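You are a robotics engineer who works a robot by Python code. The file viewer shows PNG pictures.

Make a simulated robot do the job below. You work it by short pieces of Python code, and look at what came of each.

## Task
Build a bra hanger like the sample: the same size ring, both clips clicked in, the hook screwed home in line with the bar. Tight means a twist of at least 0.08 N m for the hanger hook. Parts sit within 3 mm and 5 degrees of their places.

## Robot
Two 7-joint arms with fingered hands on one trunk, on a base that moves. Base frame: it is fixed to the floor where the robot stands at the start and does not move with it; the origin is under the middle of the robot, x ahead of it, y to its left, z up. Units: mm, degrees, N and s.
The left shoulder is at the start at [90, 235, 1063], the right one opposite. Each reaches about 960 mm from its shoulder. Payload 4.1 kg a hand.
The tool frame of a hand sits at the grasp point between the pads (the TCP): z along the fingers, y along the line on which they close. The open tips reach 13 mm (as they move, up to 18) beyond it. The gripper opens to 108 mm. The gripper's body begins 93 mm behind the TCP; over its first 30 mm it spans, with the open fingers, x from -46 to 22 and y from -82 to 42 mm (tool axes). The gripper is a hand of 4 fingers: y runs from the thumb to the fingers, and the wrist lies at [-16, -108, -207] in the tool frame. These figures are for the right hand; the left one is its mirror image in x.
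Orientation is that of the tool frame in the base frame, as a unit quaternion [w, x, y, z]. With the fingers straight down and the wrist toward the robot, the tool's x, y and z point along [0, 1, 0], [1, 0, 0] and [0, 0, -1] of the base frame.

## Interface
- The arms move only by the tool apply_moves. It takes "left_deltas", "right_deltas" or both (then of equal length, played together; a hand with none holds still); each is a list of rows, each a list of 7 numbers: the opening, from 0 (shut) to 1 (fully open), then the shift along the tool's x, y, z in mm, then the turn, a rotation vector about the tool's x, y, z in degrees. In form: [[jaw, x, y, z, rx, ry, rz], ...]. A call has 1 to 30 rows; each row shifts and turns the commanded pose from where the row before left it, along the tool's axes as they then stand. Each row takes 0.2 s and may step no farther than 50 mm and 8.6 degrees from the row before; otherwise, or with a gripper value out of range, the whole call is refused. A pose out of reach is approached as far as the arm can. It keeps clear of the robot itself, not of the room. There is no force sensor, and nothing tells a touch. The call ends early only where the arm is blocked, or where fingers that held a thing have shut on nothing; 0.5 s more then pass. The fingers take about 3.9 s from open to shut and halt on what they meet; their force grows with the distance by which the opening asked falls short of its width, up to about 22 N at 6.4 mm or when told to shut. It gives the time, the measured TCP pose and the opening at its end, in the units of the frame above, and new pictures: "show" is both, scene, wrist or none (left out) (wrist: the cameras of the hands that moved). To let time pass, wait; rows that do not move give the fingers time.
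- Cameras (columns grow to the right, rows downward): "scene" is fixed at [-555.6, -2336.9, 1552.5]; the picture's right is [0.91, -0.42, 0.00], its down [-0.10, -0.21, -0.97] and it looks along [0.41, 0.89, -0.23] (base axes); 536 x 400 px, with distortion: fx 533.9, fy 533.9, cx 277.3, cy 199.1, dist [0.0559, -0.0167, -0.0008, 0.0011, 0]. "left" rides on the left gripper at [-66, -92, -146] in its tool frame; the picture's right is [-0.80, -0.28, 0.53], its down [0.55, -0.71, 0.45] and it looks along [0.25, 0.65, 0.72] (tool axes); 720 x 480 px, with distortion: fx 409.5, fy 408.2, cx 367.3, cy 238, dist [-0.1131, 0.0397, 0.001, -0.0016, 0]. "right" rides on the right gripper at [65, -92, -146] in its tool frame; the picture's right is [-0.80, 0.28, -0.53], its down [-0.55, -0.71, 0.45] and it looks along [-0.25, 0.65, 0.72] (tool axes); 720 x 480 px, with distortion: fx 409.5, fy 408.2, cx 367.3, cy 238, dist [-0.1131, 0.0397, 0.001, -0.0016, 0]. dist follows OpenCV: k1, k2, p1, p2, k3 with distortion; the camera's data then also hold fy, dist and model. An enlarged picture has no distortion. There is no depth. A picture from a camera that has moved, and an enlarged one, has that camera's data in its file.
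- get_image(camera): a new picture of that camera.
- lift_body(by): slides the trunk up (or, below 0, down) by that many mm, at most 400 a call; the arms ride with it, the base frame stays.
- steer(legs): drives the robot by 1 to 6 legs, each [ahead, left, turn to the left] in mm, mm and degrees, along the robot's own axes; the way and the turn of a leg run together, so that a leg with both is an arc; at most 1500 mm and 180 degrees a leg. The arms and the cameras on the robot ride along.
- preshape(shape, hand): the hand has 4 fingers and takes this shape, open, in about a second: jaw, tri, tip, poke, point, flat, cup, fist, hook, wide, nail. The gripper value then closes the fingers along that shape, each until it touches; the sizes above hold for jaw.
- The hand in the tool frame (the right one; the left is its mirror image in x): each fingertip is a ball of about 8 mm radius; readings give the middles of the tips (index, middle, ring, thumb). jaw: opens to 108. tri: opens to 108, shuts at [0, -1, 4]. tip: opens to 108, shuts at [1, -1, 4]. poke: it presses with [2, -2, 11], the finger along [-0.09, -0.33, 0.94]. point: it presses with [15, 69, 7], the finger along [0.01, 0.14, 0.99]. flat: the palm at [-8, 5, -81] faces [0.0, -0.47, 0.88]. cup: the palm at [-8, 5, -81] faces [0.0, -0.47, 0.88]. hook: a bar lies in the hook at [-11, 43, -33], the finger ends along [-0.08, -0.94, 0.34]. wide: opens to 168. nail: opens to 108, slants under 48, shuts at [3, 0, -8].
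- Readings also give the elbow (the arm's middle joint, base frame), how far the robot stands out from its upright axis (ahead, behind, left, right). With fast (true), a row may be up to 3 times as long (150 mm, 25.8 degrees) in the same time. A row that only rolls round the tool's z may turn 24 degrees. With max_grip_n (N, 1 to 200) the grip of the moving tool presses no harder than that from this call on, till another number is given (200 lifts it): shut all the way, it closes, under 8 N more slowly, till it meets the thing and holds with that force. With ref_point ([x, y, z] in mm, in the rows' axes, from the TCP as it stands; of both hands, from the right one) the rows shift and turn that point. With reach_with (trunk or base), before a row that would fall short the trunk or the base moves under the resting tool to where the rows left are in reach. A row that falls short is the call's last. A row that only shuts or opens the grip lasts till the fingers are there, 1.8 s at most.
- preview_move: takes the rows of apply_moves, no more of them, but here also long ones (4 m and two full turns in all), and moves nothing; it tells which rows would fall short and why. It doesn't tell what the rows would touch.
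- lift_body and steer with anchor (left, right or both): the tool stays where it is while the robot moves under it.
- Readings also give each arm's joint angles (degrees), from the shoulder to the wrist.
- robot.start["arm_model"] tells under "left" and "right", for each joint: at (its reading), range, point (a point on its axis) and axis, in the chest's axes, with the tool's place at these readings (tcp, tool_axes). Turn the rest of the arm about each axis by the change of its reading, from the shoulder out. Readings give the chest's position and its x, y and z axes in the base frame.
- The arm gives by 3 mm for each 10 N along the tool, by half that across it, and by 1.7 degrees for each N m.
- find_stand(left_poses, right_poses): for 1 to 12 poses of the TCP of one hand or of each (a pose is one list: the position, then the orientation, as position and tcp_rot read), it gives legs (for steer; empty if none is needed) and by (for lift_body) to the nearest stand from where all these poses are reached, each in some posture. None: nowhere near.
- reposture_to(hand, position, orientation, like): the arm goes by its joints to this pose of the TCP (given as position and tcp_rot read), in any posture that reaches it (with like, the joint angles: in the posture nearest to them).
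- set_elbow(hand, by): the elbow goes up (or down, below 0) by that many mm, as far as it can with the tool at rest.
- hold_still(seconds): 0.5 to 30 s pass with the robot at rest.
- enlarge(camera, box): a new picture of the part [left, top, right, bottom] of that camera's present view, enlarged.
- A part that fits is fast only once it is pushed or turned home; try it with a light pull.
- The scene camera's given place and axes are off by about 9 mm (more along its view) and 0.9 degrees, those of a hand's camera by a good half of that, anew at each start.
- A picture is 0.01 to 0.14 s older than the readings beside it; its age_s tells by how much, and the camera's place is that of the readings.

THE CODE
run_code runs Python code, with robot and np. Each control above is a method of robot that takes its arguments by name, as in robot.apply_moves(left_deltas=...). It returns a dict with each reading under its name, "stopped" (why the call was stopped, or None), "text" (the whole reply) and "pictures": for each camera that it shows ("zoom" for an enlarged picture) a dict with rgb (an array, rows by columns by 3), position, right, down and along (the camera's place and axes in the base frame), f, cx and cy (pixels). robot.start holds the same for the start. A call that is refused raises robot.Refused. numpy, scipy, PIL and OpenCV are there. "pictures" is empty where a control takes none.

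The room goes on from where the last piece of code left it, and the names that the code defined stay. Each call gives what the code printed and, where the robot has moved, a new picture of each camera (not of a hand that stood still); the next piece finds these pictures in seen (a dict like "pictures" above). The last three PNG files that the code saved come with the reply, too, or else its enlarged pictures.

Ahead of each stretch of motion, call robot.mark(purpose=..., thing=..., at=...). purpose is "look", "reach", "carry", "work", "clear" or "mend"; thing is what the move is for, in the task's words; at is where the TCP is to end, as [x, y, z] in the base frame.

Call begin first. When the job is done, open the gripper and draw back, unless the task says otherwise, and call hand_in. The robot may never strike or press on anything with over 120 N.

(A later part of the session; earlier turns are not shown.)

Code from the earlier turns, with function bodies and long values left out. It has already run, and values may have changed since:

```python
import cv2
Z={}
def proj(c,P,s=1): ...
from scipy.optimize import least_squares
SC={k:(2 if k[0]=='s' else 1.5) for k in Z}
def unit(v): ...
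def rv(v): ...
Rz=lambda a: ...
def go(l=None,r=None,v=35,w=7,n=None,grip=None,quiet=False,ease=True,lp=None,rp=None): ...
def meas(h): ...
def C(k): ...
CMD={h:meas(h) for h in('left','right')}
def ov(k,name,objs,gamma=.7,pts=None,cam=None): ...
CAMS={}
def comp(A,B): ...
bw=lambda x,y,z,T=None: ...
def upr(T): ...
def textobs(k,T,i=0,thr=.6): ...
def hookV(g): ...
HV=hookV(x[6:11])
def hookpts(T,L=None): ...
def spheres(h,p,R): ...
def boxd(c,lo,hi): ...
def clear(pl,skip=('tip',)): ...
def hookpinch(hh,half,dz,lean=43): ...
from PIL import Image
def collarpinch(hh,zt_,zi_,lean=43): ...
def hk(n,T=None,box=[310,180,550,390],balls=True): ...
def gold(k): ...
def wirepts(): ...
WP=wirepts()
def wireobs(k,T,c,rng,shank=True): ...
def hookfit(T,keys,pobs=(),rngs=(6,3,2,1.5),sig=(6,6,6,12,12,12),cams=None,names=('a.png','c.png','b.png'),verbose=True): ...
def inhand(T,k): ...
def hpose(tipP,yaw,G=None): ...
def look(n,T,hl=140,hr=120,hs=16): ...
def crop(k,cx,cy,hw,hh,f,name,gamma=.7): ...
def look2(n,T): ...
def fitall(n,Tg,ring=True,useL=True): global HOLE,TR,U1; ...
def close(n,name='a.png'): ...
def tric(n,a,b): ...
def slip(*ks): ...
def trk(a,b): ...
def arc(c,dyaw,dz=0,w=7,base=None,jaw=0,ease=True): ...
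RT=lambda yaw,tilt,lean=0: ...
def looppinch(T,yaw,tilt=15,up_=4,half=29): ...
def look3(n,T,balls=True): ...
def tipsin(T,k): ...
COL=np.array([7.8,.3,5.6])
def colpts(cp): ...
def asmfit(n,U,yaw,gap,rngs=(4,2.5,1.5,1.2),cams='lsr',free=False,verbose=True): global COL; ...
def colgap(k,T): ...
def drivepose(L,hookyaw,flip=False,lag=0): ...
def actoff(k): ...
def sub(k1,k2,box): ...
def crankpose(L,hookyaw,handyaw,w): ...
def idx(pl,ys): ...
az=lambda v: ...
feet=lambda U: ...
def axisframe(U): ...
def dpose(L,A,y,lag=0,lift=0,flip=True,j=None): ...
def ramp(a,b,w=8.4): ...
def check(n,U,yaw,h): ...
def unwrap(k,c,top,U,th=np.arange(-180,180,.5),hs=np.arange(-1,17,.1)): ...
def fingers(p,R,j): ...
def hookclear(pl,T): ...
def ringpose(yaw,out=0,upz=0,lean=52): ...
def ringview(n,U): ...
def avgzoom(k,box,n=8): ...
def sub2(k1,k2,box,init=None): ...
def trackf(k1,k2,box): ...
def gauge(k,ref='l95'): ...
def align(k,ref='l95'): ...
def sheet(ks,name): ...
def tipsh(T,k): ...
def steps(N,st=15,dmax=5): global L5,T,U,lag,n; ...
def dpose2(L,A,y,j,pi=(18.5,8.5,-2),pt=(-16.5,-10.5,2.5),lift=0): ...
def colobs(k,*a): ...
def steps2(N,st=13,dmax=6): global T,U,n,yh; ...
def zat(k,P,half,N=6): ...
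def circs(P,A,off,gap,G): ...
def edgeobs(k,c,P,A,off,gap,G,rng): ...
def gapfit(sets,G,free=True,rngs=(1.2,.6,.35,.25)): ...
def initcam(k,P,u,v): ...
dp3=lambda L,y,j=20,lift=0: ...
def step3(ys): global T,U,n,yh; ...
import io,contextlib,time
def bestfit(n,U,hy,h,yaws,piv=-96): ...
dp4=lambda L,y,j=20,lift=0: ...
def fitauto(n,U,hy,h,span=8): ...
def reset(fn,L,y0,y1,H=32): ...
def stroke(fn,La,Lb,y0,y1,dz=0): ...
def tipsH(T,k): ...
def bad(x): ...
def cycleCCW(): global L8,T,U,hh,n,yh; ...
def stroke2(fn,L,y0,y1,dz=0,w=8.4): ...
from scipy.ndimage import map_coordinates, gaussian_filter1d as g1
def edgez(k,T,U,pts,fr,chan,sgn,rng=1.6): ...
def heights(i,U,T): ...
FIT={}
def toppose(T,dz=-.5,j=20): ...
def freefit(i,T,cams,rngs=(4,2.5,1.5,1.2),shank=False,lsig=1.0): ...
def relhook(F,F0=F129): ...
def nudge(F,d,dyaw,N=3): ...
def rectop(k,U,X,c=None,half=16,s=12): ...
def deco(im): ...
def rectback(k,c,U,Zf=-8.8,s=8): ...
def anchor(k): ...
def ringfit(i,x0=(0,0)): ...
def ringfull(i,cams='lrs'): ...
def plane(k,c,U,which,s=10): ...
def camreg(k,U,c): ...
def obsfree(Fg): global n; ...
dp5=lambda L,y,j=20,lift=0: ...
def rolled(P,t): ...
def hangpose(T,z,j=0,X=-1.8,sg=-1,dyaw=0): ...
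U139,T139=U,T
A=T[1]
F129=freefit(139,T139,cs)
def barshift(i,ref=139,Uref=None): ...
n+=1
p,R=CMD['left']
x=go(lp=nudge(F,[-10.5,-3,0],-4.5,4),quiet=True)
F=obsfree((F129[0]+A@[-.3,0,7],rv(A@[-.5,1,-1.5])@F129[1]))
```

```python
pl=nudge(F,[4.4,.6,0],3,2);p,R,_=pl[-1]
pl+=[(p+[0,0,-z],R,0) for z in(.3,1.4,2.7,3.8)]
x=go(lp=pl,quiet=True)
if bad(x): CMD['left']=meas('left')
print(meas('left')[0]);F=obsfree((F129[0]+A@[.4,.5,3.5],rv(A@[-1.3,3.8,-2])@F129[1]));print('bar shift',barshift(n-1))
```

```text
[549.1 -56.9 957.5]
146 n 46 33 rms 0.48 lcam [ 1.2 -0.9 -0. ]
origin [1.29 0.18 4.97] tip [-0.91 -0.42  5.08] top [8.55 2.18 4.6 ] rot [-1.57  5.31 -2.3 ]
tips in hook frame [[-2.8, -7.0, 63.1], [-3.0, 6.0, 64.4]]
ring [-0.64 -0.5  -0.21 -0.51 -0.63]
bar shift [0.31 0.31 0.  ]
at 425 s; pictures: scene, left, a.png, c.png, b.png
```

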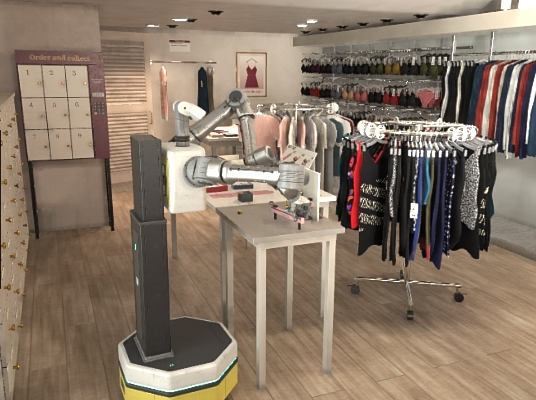

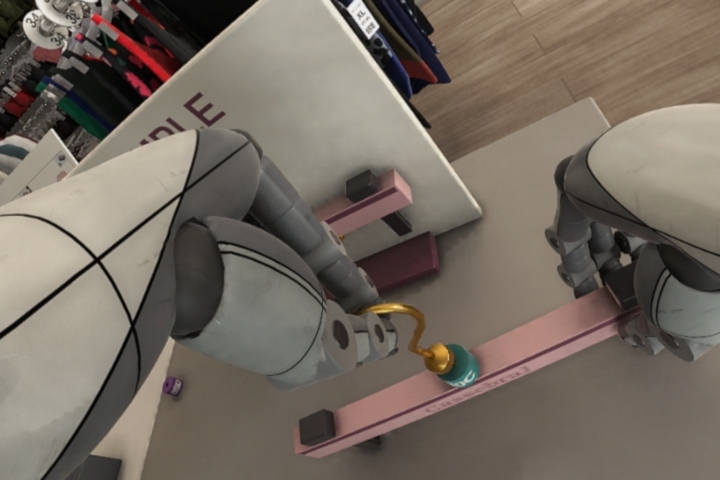

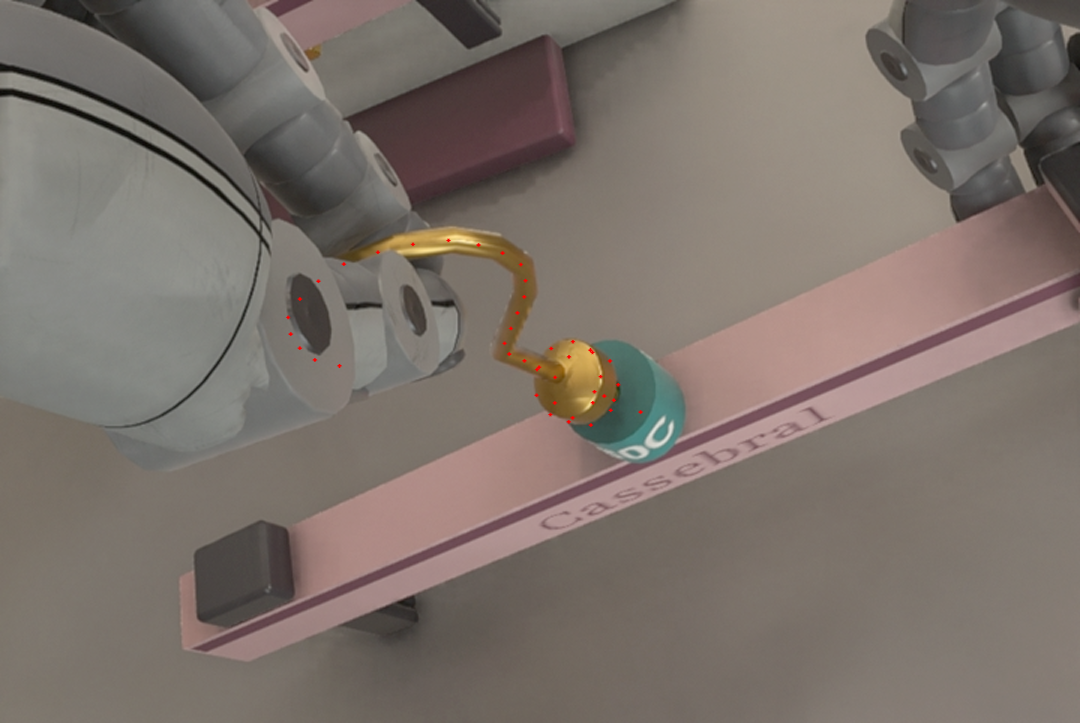

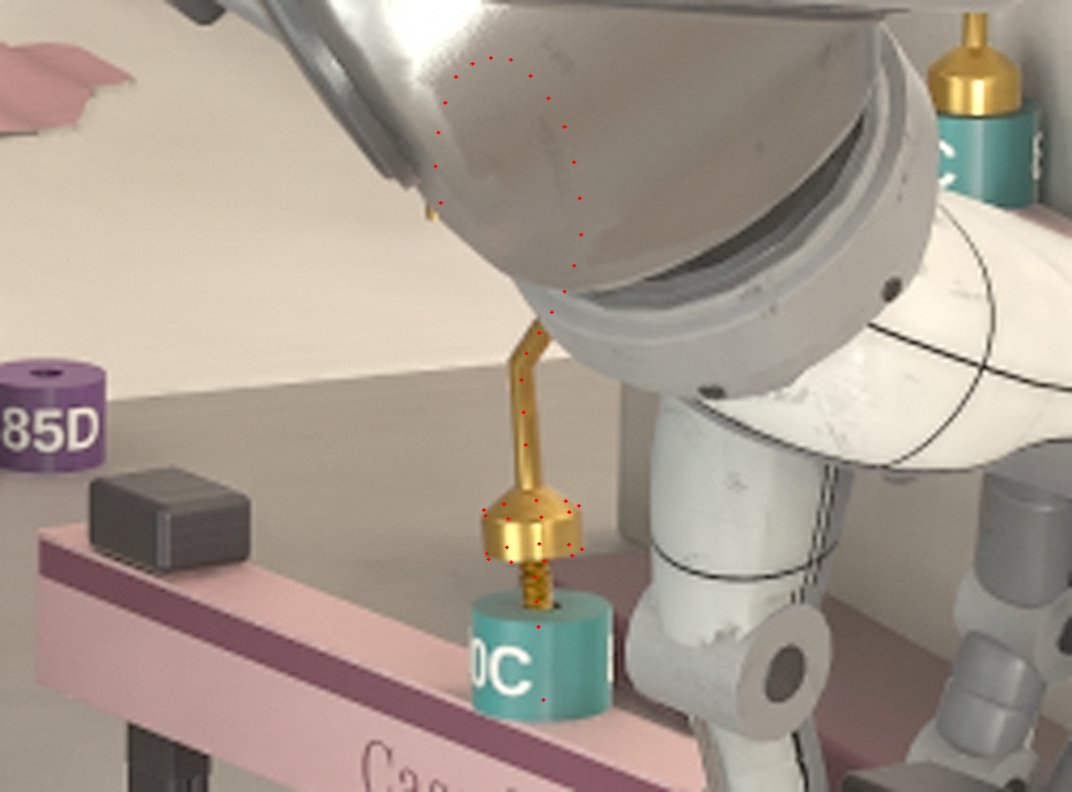

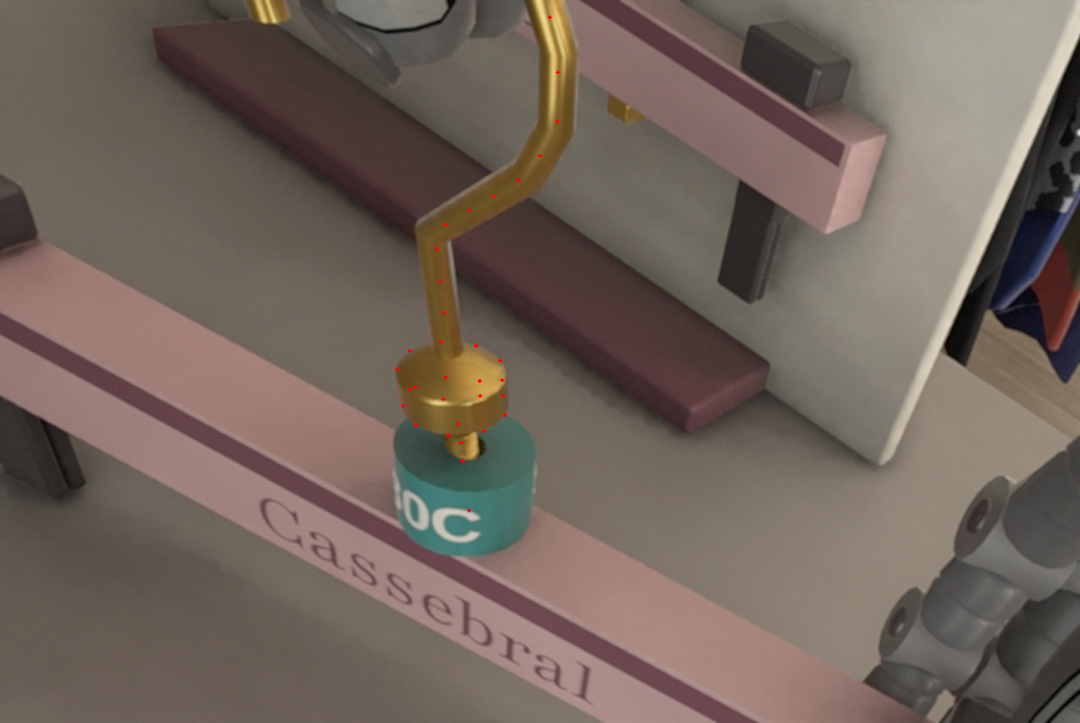

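```python
p,R=CMD['left']
x=go(lp=[(p+A@d,R,0) for d in np.array([[1.5,1.8,-.2],[3.5,3.8,-.3],[3.5,3.8,0],[3,3.3,1.6],[1.5,1.8,2.6],[.3,.6,2.6],[0,.3,1.6],[0,.3,.3],[0,.3,-1],[0,.3,-2]])],quiet=True)
if bad(x): CMD['left']=meas('left')
print(meas('left')[0]);F=obsfree((F129[0]+A@[1.4,.7,3],rv(A@[-1.3,4.5,-2])@F129[1]));print('bar shift',barshift(n-1))
```

```text
[549.  -57.7 956.3]
147 n 46 31 rms 0.56 lcam [ 1.9 -2.6 -0.3]
origin [2.45 1.65 5.08] tip [-0.63  1.31  5.28] top [12.59  2.74  4.41] rot [-0.89  7.46 -1.24]
tips in hook frame [[-8.6, -6.9, 60.6], [-8.6, 5.1, 62.1]]
ring [ 0.34  0.9  -0.07 -0.46 -0.31]
bar shift [0.43 0.26 0.  ]
at 428 s; pictures: scene, a.png, c.png, b.png
```

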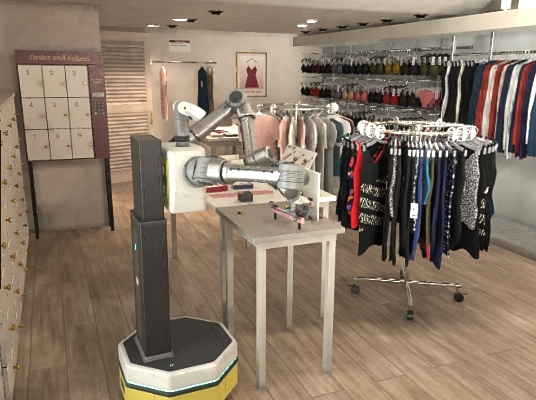

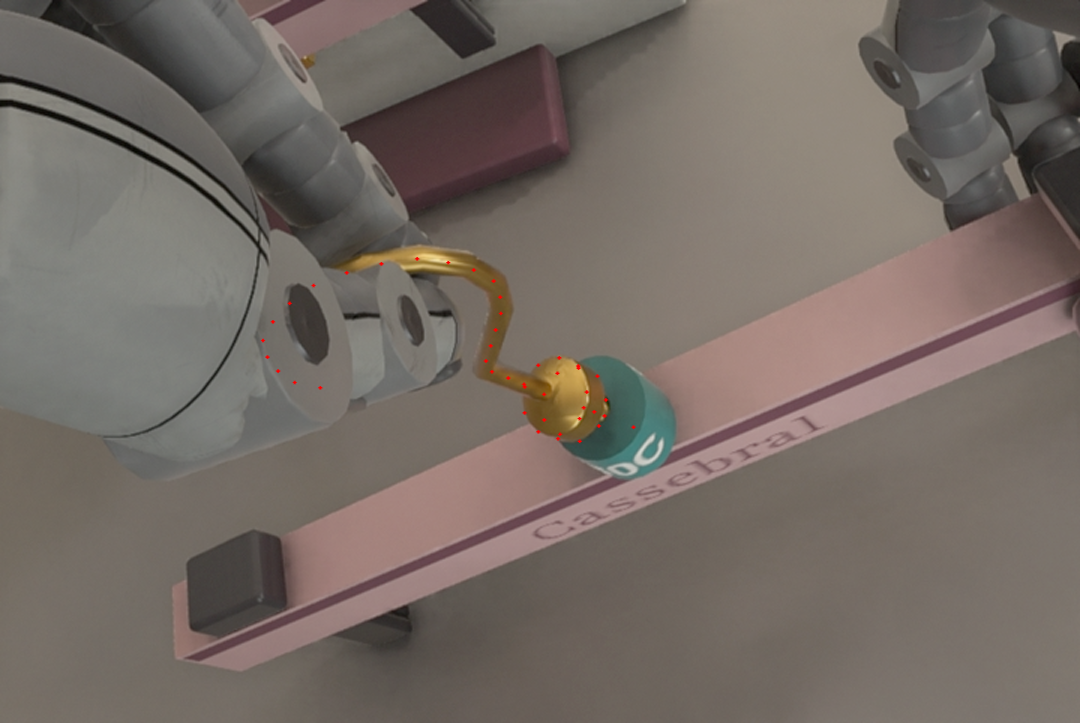

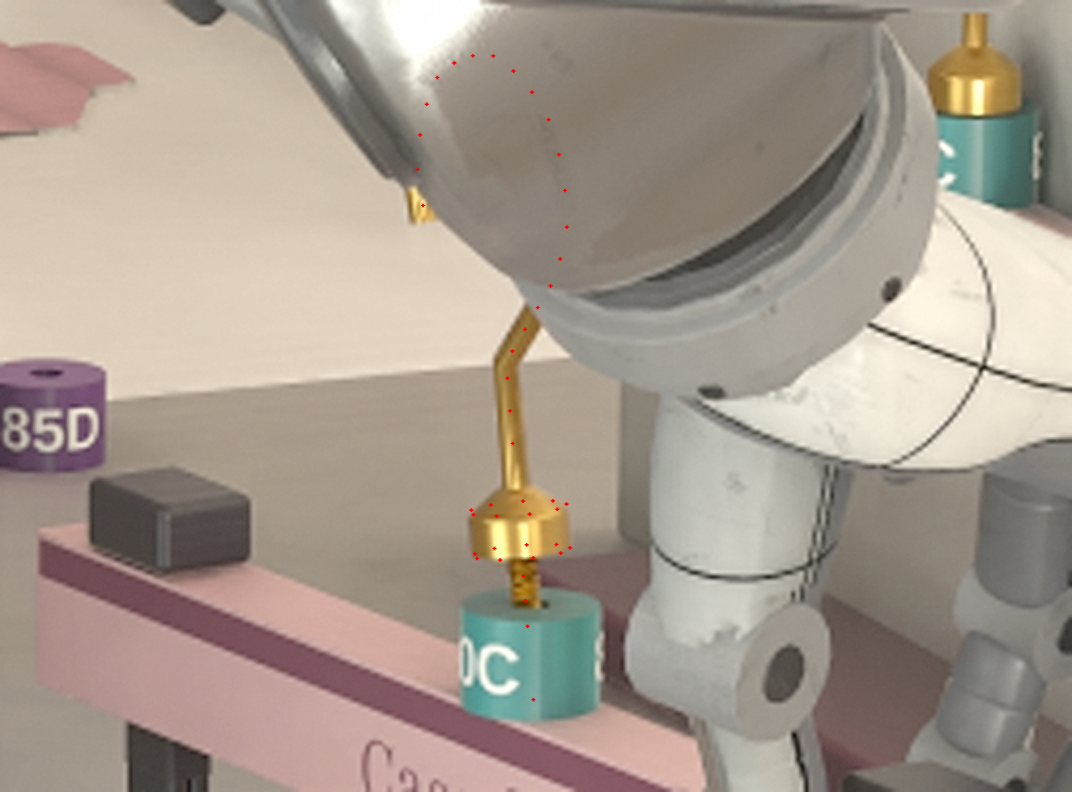

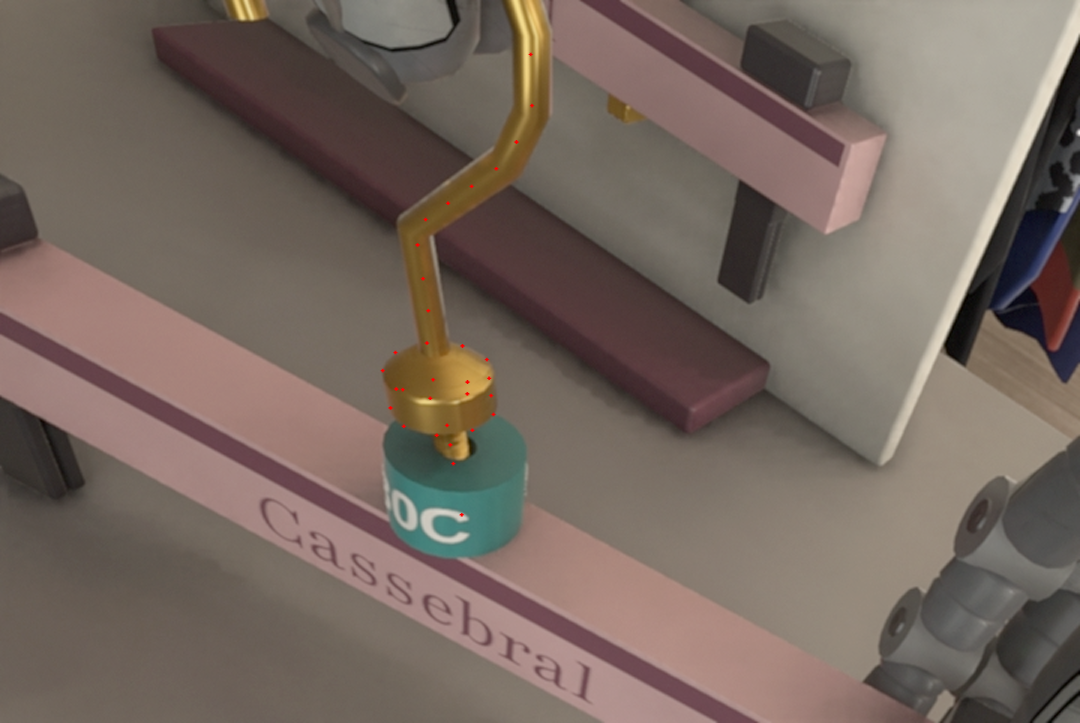

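```python
p,R=CMD['left']
x=go(lp=[(p+A@d,R,0) for d in np.array([[1.5,-.3,0],[3,-.6,0],[4,-.8,0]])],quiet=True)
if bad(x): CMD['left']=meas('left')
print(meas('left')[0]);F=obsfree((F[0]+A@[.4,0,0],rv(A@[0,1,0])@F[1]));print('bar shift',barshift(n-1))
```

```text
[548.2 -53.2 954.4]
148 n 48 32 rms 0.42 lcam [ 1.8 -0.7  0.3]
origin [4.34 1.38 3.11] tip [0.54 0.45 3.44] top [16.85  4.46  2.04] rot [-2.15  9.26  1.49]
tips in hook frame [[-6.4, -8.0, 62.7], [-5.6, 4.9, 62.0]]
ring [ 1.85  0.86  0.41 -1.18  1.48]
bar shift [0.37 0.34 0.  ]
at 429 s; pictures: scene, left, a.png, c.png, b.png
```

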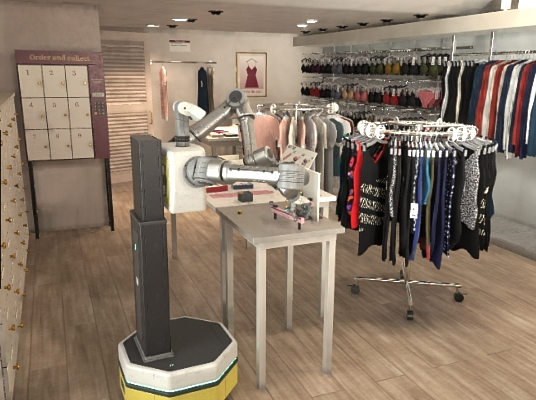

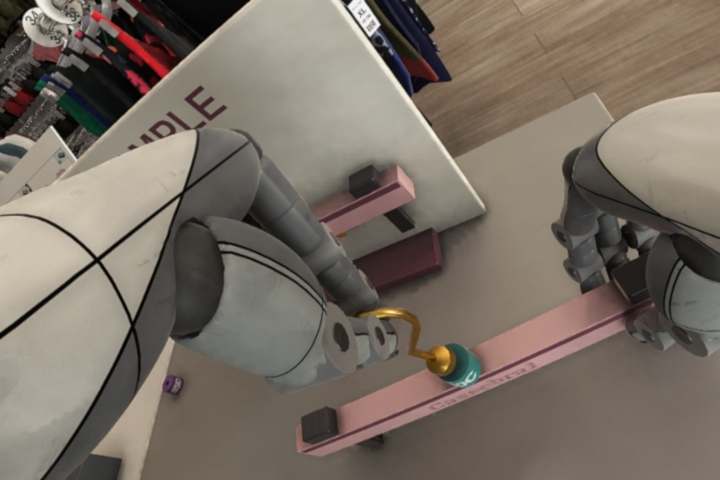

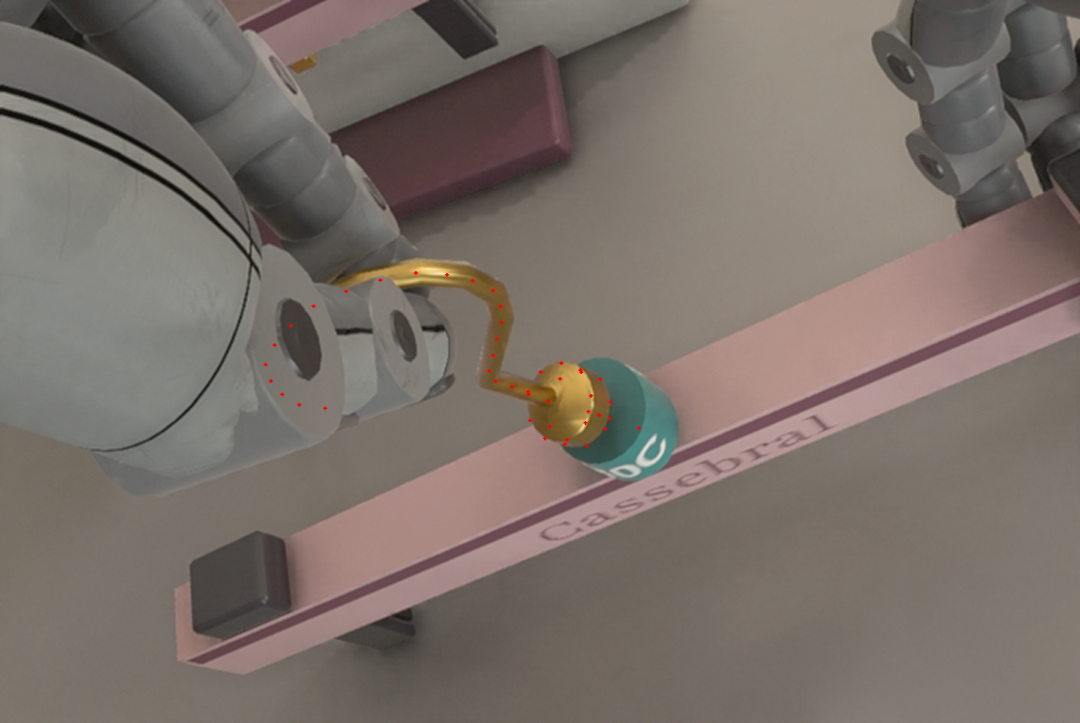

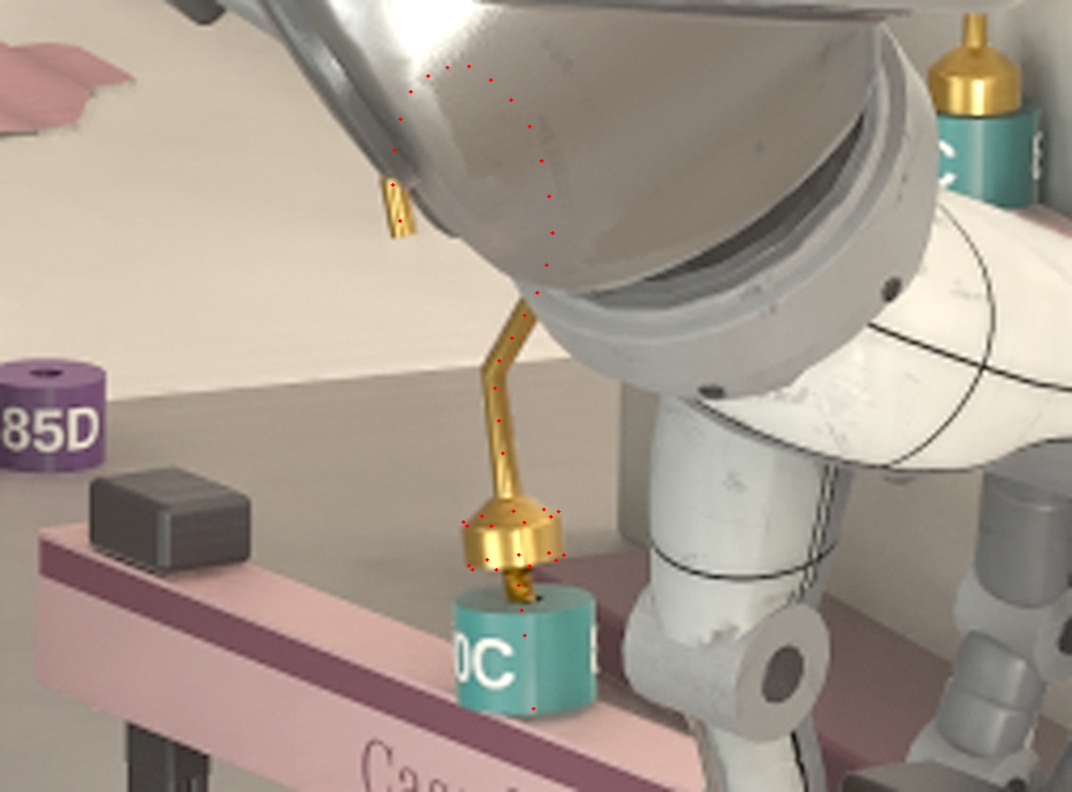

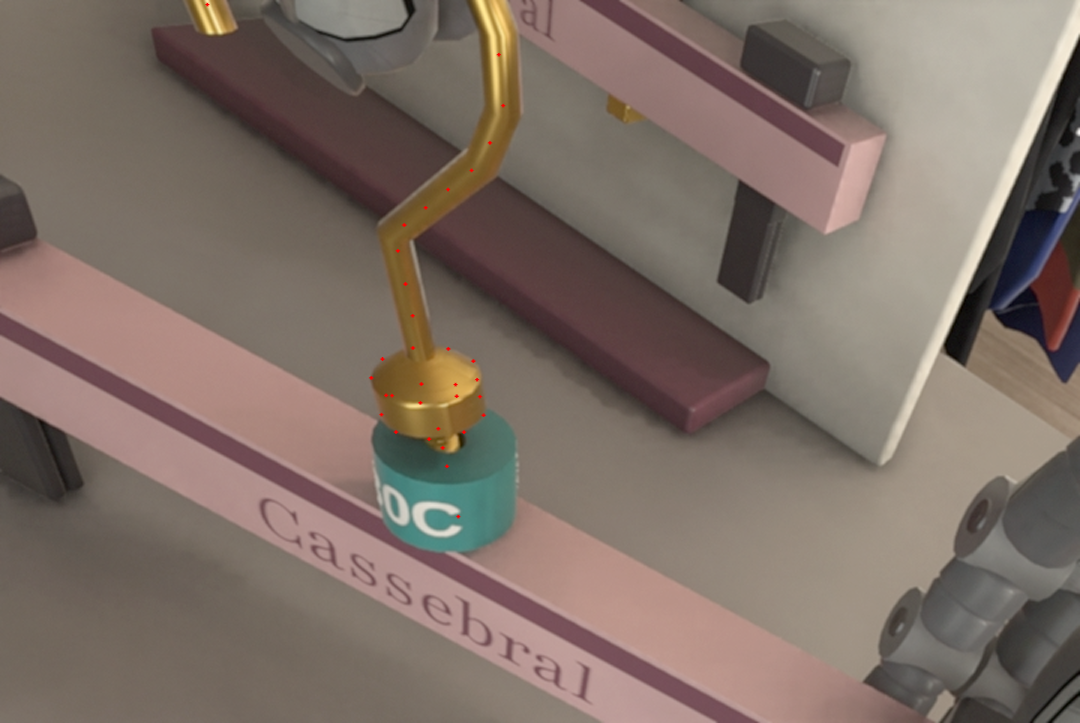

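```python
pl=nudge(F,[-13,-2.5,-1.6],-1,5);pl=[(p_+[0,0,-dz],R_,j) for (p_,R_,j),dz in zip(pl,(.3,.4,.3,.1,0))]
x=go(lp=pl,quiet=True)
if bad(x): CMD['left']=meas('left')
print(meas('left')[0]);F=obsfree((F129[0]+A@[1,.7,2],rv(A@[-.7,2,-2])@F129[1]));print('bar shift',barshift(n-1))
```

```text
[553.6 -65.7 952.9]
149 n 50 38 rms 0.44 lcam [ 0.7 -2.  -0.1]
origin [0.1  0.72 0.33] tip [0.15 0.96 0.33] top [-0.05 -0.04  0.33] rot [ 0.56 -0.12  2.32]
tips in hook frame [[-6.4, -6.1, 64.1], [-5.1, 5.0, 63.1]]
ring [-0.74  0.13  0.33 -0.22 -0.9 ]
bar shift [0.54 0.76 0.  ]
at 430 s; pictures: scene, left, a.png, c.png, b.png
```

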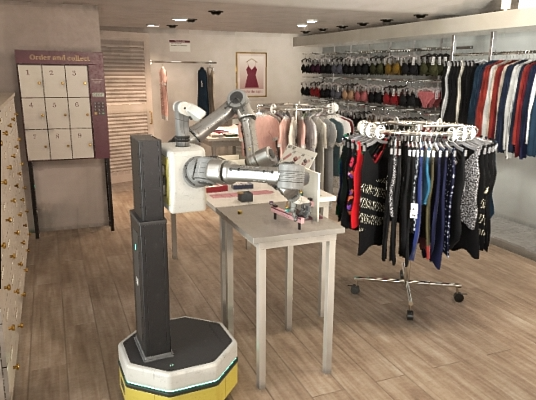

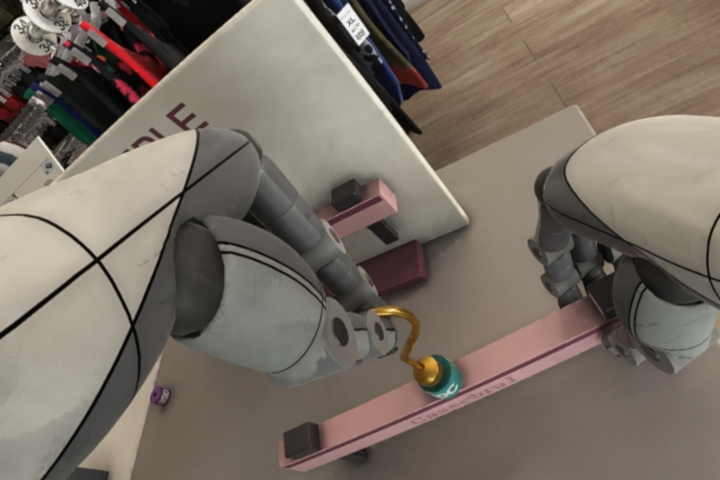

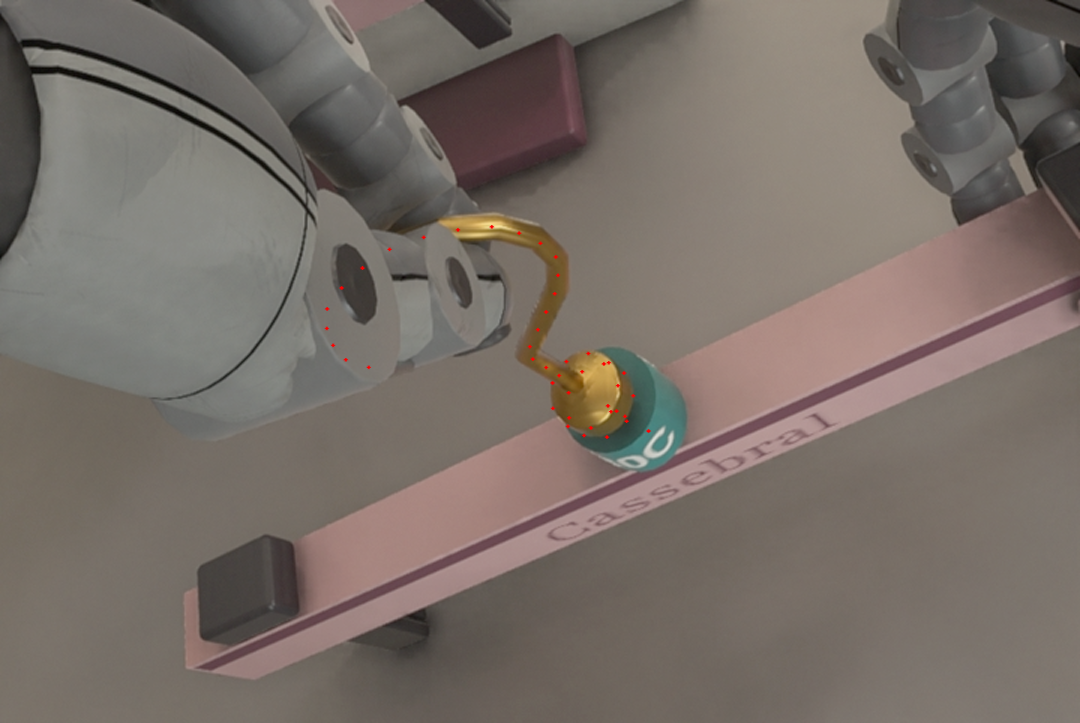

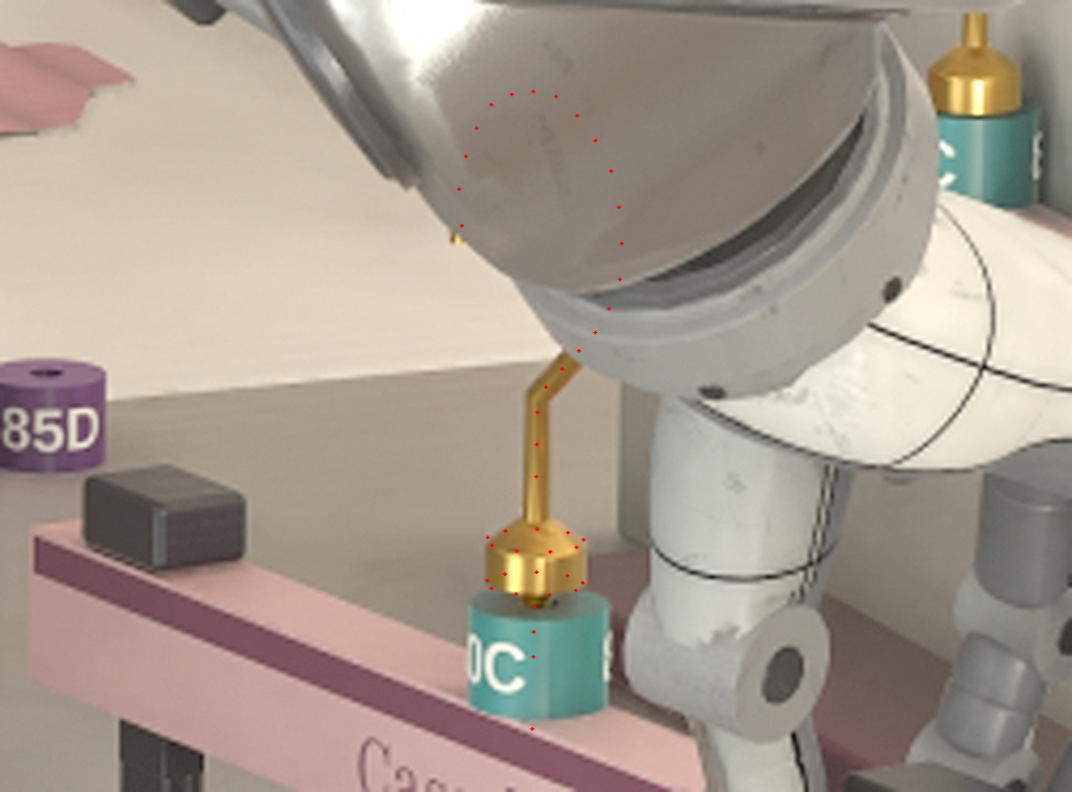

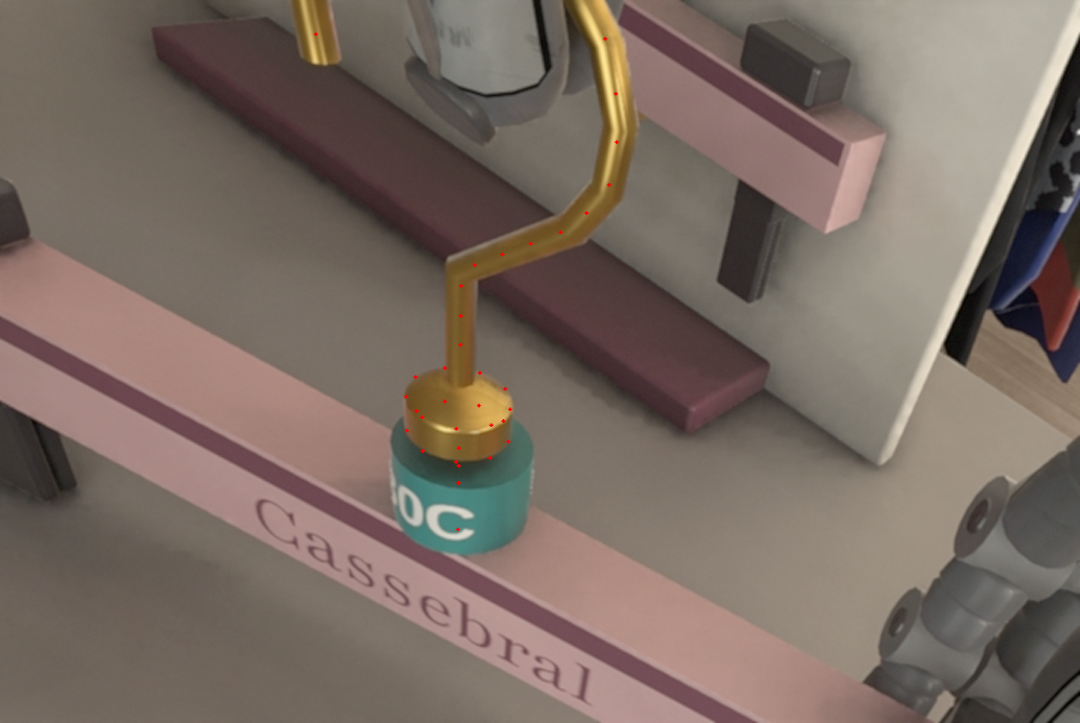

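```python
U,T=asmfit(149,U139,101.9,18.8,rngs=(2.5,1.5,1.2));U,T=asmfit(149,U,az(T[1][:,0]),18.8,rngs=(1.5,1.2));FIT[149]=(U,T)
def lab(k):
    im=cv2.cvtColor(Z[k]['rgb'].astype(np.float32)/255,cv2.COLOR_RGB2Lab);return im
def prof(im,q): return np.stack([map_coordinates(im[...,c],[q[...,1],q[...,0]],order=1,mode='nearest') for c in range(3)],-1)
SEG=[(np.array([0,0,13.]),np.array([0,0,28.]))]+[(a+.18*(b-a),a+.82*(b-a)) for a,b in zip(HV[:-1],HV[1:])]
def wire2(k,T,c,im,tol=.9):
    out=[];allp=proj(c,np.concatenate([WP,[[0,0,z] for z in range(0,17,2)]])@T[1].T+T[0],1);allm=np.concatenate([WP,[[0,0,z] for z in range(0,17,2)]]);cu=proj(c,bw(0,0,4,T),1)[0];cppm=c['f']/((T[0]-c['position'])@c['along'])
    for a0,b0 in SEG:
        m=max(2,int(np.linalg.norm(b0-a0)/2.5))
        for f in (np.arange(m)+.5)/m:
            a=a0+f*(b0-a0);P=T[0]+T[1]@a;u=proj(c,P,1)[0];t=proj(c,P+T[1]@unit(b0-a0),1)[0]-u;ppm=c['f']/((P-c['position'])@c['along'])
            if np.linalg.norm(t)<.35*ppm or not(4*ppm<u[0]<im.shape[1]-4*ppm and 2*ppm<u[1]<im.shape[0]-2*ppm): continue
            if (np.linalg.norm(allp-u,axis=1)[np.linalg.norm(allm-a,axis=1)>16]<5.5*ppm).any() or np.linalg.norm(u-cu)<8*cppm+3*ppm: continue
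            tt=unit(t);nn=np.array([-tt[1],tt[0]]);s=np.arange(-4.2,4.21,.05)
            Pf=prof(im,u+s[:,None,None]*ppm*nn+np.linspace(-1,1,5)[None,:,None]*t).mean(1);g=np.linalg.norm(np.gradient(g1(Pf,2,axis=0),axis=0)*[.35,1,1],axis=1);e=[]
            if Pf[abs(s)<1,2].mean()<max(Pf[s<-3.3,2].mean(),Pf[s>3.3,2].mean())+10: continue
            for sg in(-1,1):
                mk=abs(s-sg*2)<tol;w=np.clip(g[mk]-.55*g[mk].max(),0,None);e.append((s[mk]*w).sum()/w.sum())
            if abs(e[1]-e[0]-4)<.55: out.append((k,a,nn,u+np.mean(e)*ppm*nn,ppm,e[1]-e[0]))
    return out
def bar2(k,U,c,im,rng=1.3):
    out=[];v=(c['position']-U[0])@U[1];sd=np.sign(v[2]);L=[(12.8,-sd*8.8,'a')]+([(-12.8,sd*8.8,'b')] if abs(v[2])>25 else [(12.8,sd*8.8,'b')] if abs(v[2])<8 else [])
    hp=proj(c,np.array([[x_,y_,0] for x_ in range(12,112,4) for y_ in(-21,-10,0,10,21) if x_>60 or abs(y_)<15])@U[1].T+U[0],1)
    for X,Zc,nm in L:
        for Y in np.arange(-88,92,4.):
            a=np.array([X,Y,Zc]);P=U[0]+U[1]@a;u=proj(c,P,1)[0];t=proj(c,P+U[1][:,1],1)[0]-u;ppm=c['f']/((P-c['position'])@c['along'])
            if not(4*ppm<u[0]<im.shape[1]-4*ppm and 4*ppm<u[1]<im.shape[0]-4*ppm) or np.linalg.norm(hp-u,axis=1).min()<7*ppm: continue
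            tt=unit(t);nn=np.array([-tt[1],tt[0]]);nn*=np.sign(nn@(u-proj(c,bw(0,Y,0,U),1)[0]));s=np.arange(-rng-1.5,rng+1.51,.05)
            A_=prof(im,u+s[:,None,None]*ppm*nn+np.linspace(-1.5,1.5,5)[None,:,None]*t).mean(1)[:,1];hi,lo=A_[:12].mean(),A_[-12:].mean()
            if hi-lo<9 or lo<-2: continue
            out.append((k,a,nn,u+np.interp(-(hi+lo)/2,np.maximum.accumulate(-A_),s)*ppm*nn,ppm,k+nm))
    return out
def finefit(i,U,T,cams='lrs',pics=True):
    keys=[c+str(i) for c in cams];ims={k:lab(k) for k in keys};A0=np.array([[0,0,1],[1,0,0],[0,1,0.]]);C0={k:C(k) for k in keys}
    r0=az(A0.T@U[1].T@T[1][:,0]);h0=(T[0]-U[0])@U[1][:,0];K=len(keys);x=np.zeros(8+6*K+2*K)
    for j,k in enumerate(keys): x[8+6*j:11+6*j]=CAMS[k]['position']-C0[k]['position']
    def mk(x): Ub=(U[0]+x[:3],rv(x[3:6])@U[1]);return Ub,comp(Ub,([h0+x[7],0,0],A0@Rz(r0+x[6])))
    def mc(x,k):
        q=x[8+6*keys.index(k):][:6];c=dict(C0[k]);Q=rv(q[3:]);c['position']=T[0]+Q@(c['position']+q[:3]-T[0])
        for a in('right','down','along'): c[a]=Q@c[a]
        return c
    sg=np.r_[4,4,1,1,3,3,20,2,np.ravel([[.4,.4,.4,.15,.15,.15] if k[0]=='s' else [1.3,1.3,1.3,.3,.3,.3] for k in keys]),[.3]*2*K];ei={k+e:8+6*K+2*j+m for j,k in enumerate(keys) for m,e in enumerate('ab')}
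    for it in range(3):
        Ub,Tb=mk(x);O=sum([wire2(k,Tb,mc(x,k),ims[k],1.3 if it==0 else .8) for k in keys],[]);O2=sum([bar2(k,Ub,mc(x,k),ims[k],2 if it==0 else 1) for k in keys],[]);O4=sum([colobs(k,Tb,mc(x,k),1.2,COL) for k in keys],[])
        with contextlib.redirect_stdout(io.StringIO()): O3=sum([textobs(k,Ub) for k in keys if (C0[k]['position']-Ub[0])@Ub[1][:,2]>45],[])
        grp=lambda O_:{k:[np.array([o[j] for o in O_ if o[0]==k]) for j in range(1,len(O_[0]))] for k in keys if any(o[0]==k for o in O_)}
        G1,G2,G4=grp(O),grp(O2),grp(O4);X=colpts(COL)
        def f(x):
            Ub,(p,R)=mk(x);cc={k:mc(x,k) for k in keys}
            return np.concatenate([((proj(cc[k],g[0]@R.T+p,1)-g[2])*g[1]).sum(1)/g[3]/.15 for k,g in G1.items()]+[(((proj(cc[k],g[0]@Ub[1].T+Ub[0],1)-g[2])*g[1]).sum(1)/g[3]-x[[ei[e] for e in g[4]]])/.2 for k,g in G2.items()]+[((proj(cc[k],X[g[0]]@R.T+p,SC[k])-g[2])*g[1]).sum(1)/g[3]/.4 for k,g in G4.items()]+[(proj(cc[k],bw(*X_,Ub),SC[k])[0]-[u,v])/1.5 for _,k,X_,u,v in O3]+[x/sg])
        s=least_squares(f,x,loss='soft_l1');x=s.x
    Ub,Tb=mk(x);sd=np.sqrt(np.diag(np.linalg.inv(s.jac.T@s.jac)))
    print(i,cams,'REL %.2f (sd %.2f)'%((r0+x[6]+180)%360-180,sd[6]),'h %.2f'%(h0+x[7]-12.8),'bar yaw %.2f'%az(Ub[1][:,1]),'up',Ub[1][:,0],'n',{k:len(g[0]) for k,g in G1.items()},{k:len(g[0]) for k,g in G2.items()},'wire rms %.2f w %.2f'%(.15*np.std(s.fun[:len(O)]),np.mean([o[5] for o in O])))
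    if pics:
        for k,nm in zip(keys,('a.png','b.png','c.png')):
            im=ov(k,None,[('bar',Ub)],pts=WP[::2]@Tb[1].T+Tb[0],cam=mc(x,k))
            for o in O+O2:
                if o[0]==k: cv2.circle(im,tuple(int(v) for v in (o[3]+.5)*SC[k]),2,(0,0,255),-1)
            Image.fromarray(im).save(nm)
    return Ub,Tb
for i in (116,119,129,134,136,139,149):
    finefit(i,*FIT[i])
```

```text
149 bar [550.1 -62.4 853.8] yaw 98.2 up [0.009 0.01  1.   ] | hook yaw 101.8 rel 3.6 (sd 1.0) height 18.80 (sd 0.20) loop c [550.9 -61.5 943.2] n 50 38 8 rms 0.49 cam [-0.2  0.   0.6 -0.  -0.  -0.1  0.6  0.1  0.3]
149 bar [550.1 -62.4 853.9] yaw 98.2 up [0.009 0.011 1.   ] | hook yaw 101.8 rel 3.6 (sd 1.0) height 18.76 (sd 0.20) loop c [550.9 -61.5 943.2] n 50 38 8 rms 0.49 cam [-0.2  0.1  0.6 -0.  -0.  -0.1  0.6  0.1  0.3]
116 lrs REL -95.94 (sd 1.05) h 16.30 bar yaw 92.61 up [-0.087 -0.006  0.996] n {'r116': 16, 's116': 18} {'l116': 68, 'r116': 64, 's116': 19} wire rms 0.10 w 3.83
119 lrs REL 72.32 (sd 0.57) h 16.44 bar yaw 94.55 up [-0.078 -0.003  0.997] n {'r119': 11, 's119': 12} {'l119': 66, 'r119': 64, 's119': 19} wire rms 0.14 w 3.80
129 lrs REL 0.69 (sd 0.30) h 19.00 bar yaw 97.20 up [-0.058 -0.009  0.998] n {'l129': 17, 'r129': 12, 's129': 16} {'l129': 74, 'r129': 62, 's129': 25} wire rms 0.07 w 3.95
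134 lrs REL -8.65 (sd 0.83) h 19.13 bar yaw 96.99 up [0.079 0.012 0.997] n {'l134': 6, 'r134': 7, 's134': 10} {'l134': 13, 'r134': 65, 's134': 25} wire rms 0.05 w 3.91
136 lrs REL -8.57 (sd 0.36) h 19.05 bar yaw 97.68 up [0.055 0.008 0.998] n {'l136': 6, 'r136': 15, 's136': 13} {'l136': 16, 'r136': 64, 's136': 26} wire rms 0.11 w 3.93
139 lrs REL 2.76 (sd 0.50) h 18.95 bar yaw 96.94 up [0.003 0.007 1.   ] n {'l139': 19, 'r139': 13, 's139': 8} {'l139': 73, 'r139': 65, 's139': 23} wire rms 0.08 w 3.94
149 lrs REL 3.33 (sd 0.82) h 18.96 bar yaw 97.75 up [0.01  0.005 1.   ] n {'l149': 14, 'r149': 14, 's149': 8} {'l149': 77, 'r149': 64, 's149': 25} wire rms 0.12 w 3.92
at 430 s; pictures: a.png, b.png, c.png
```

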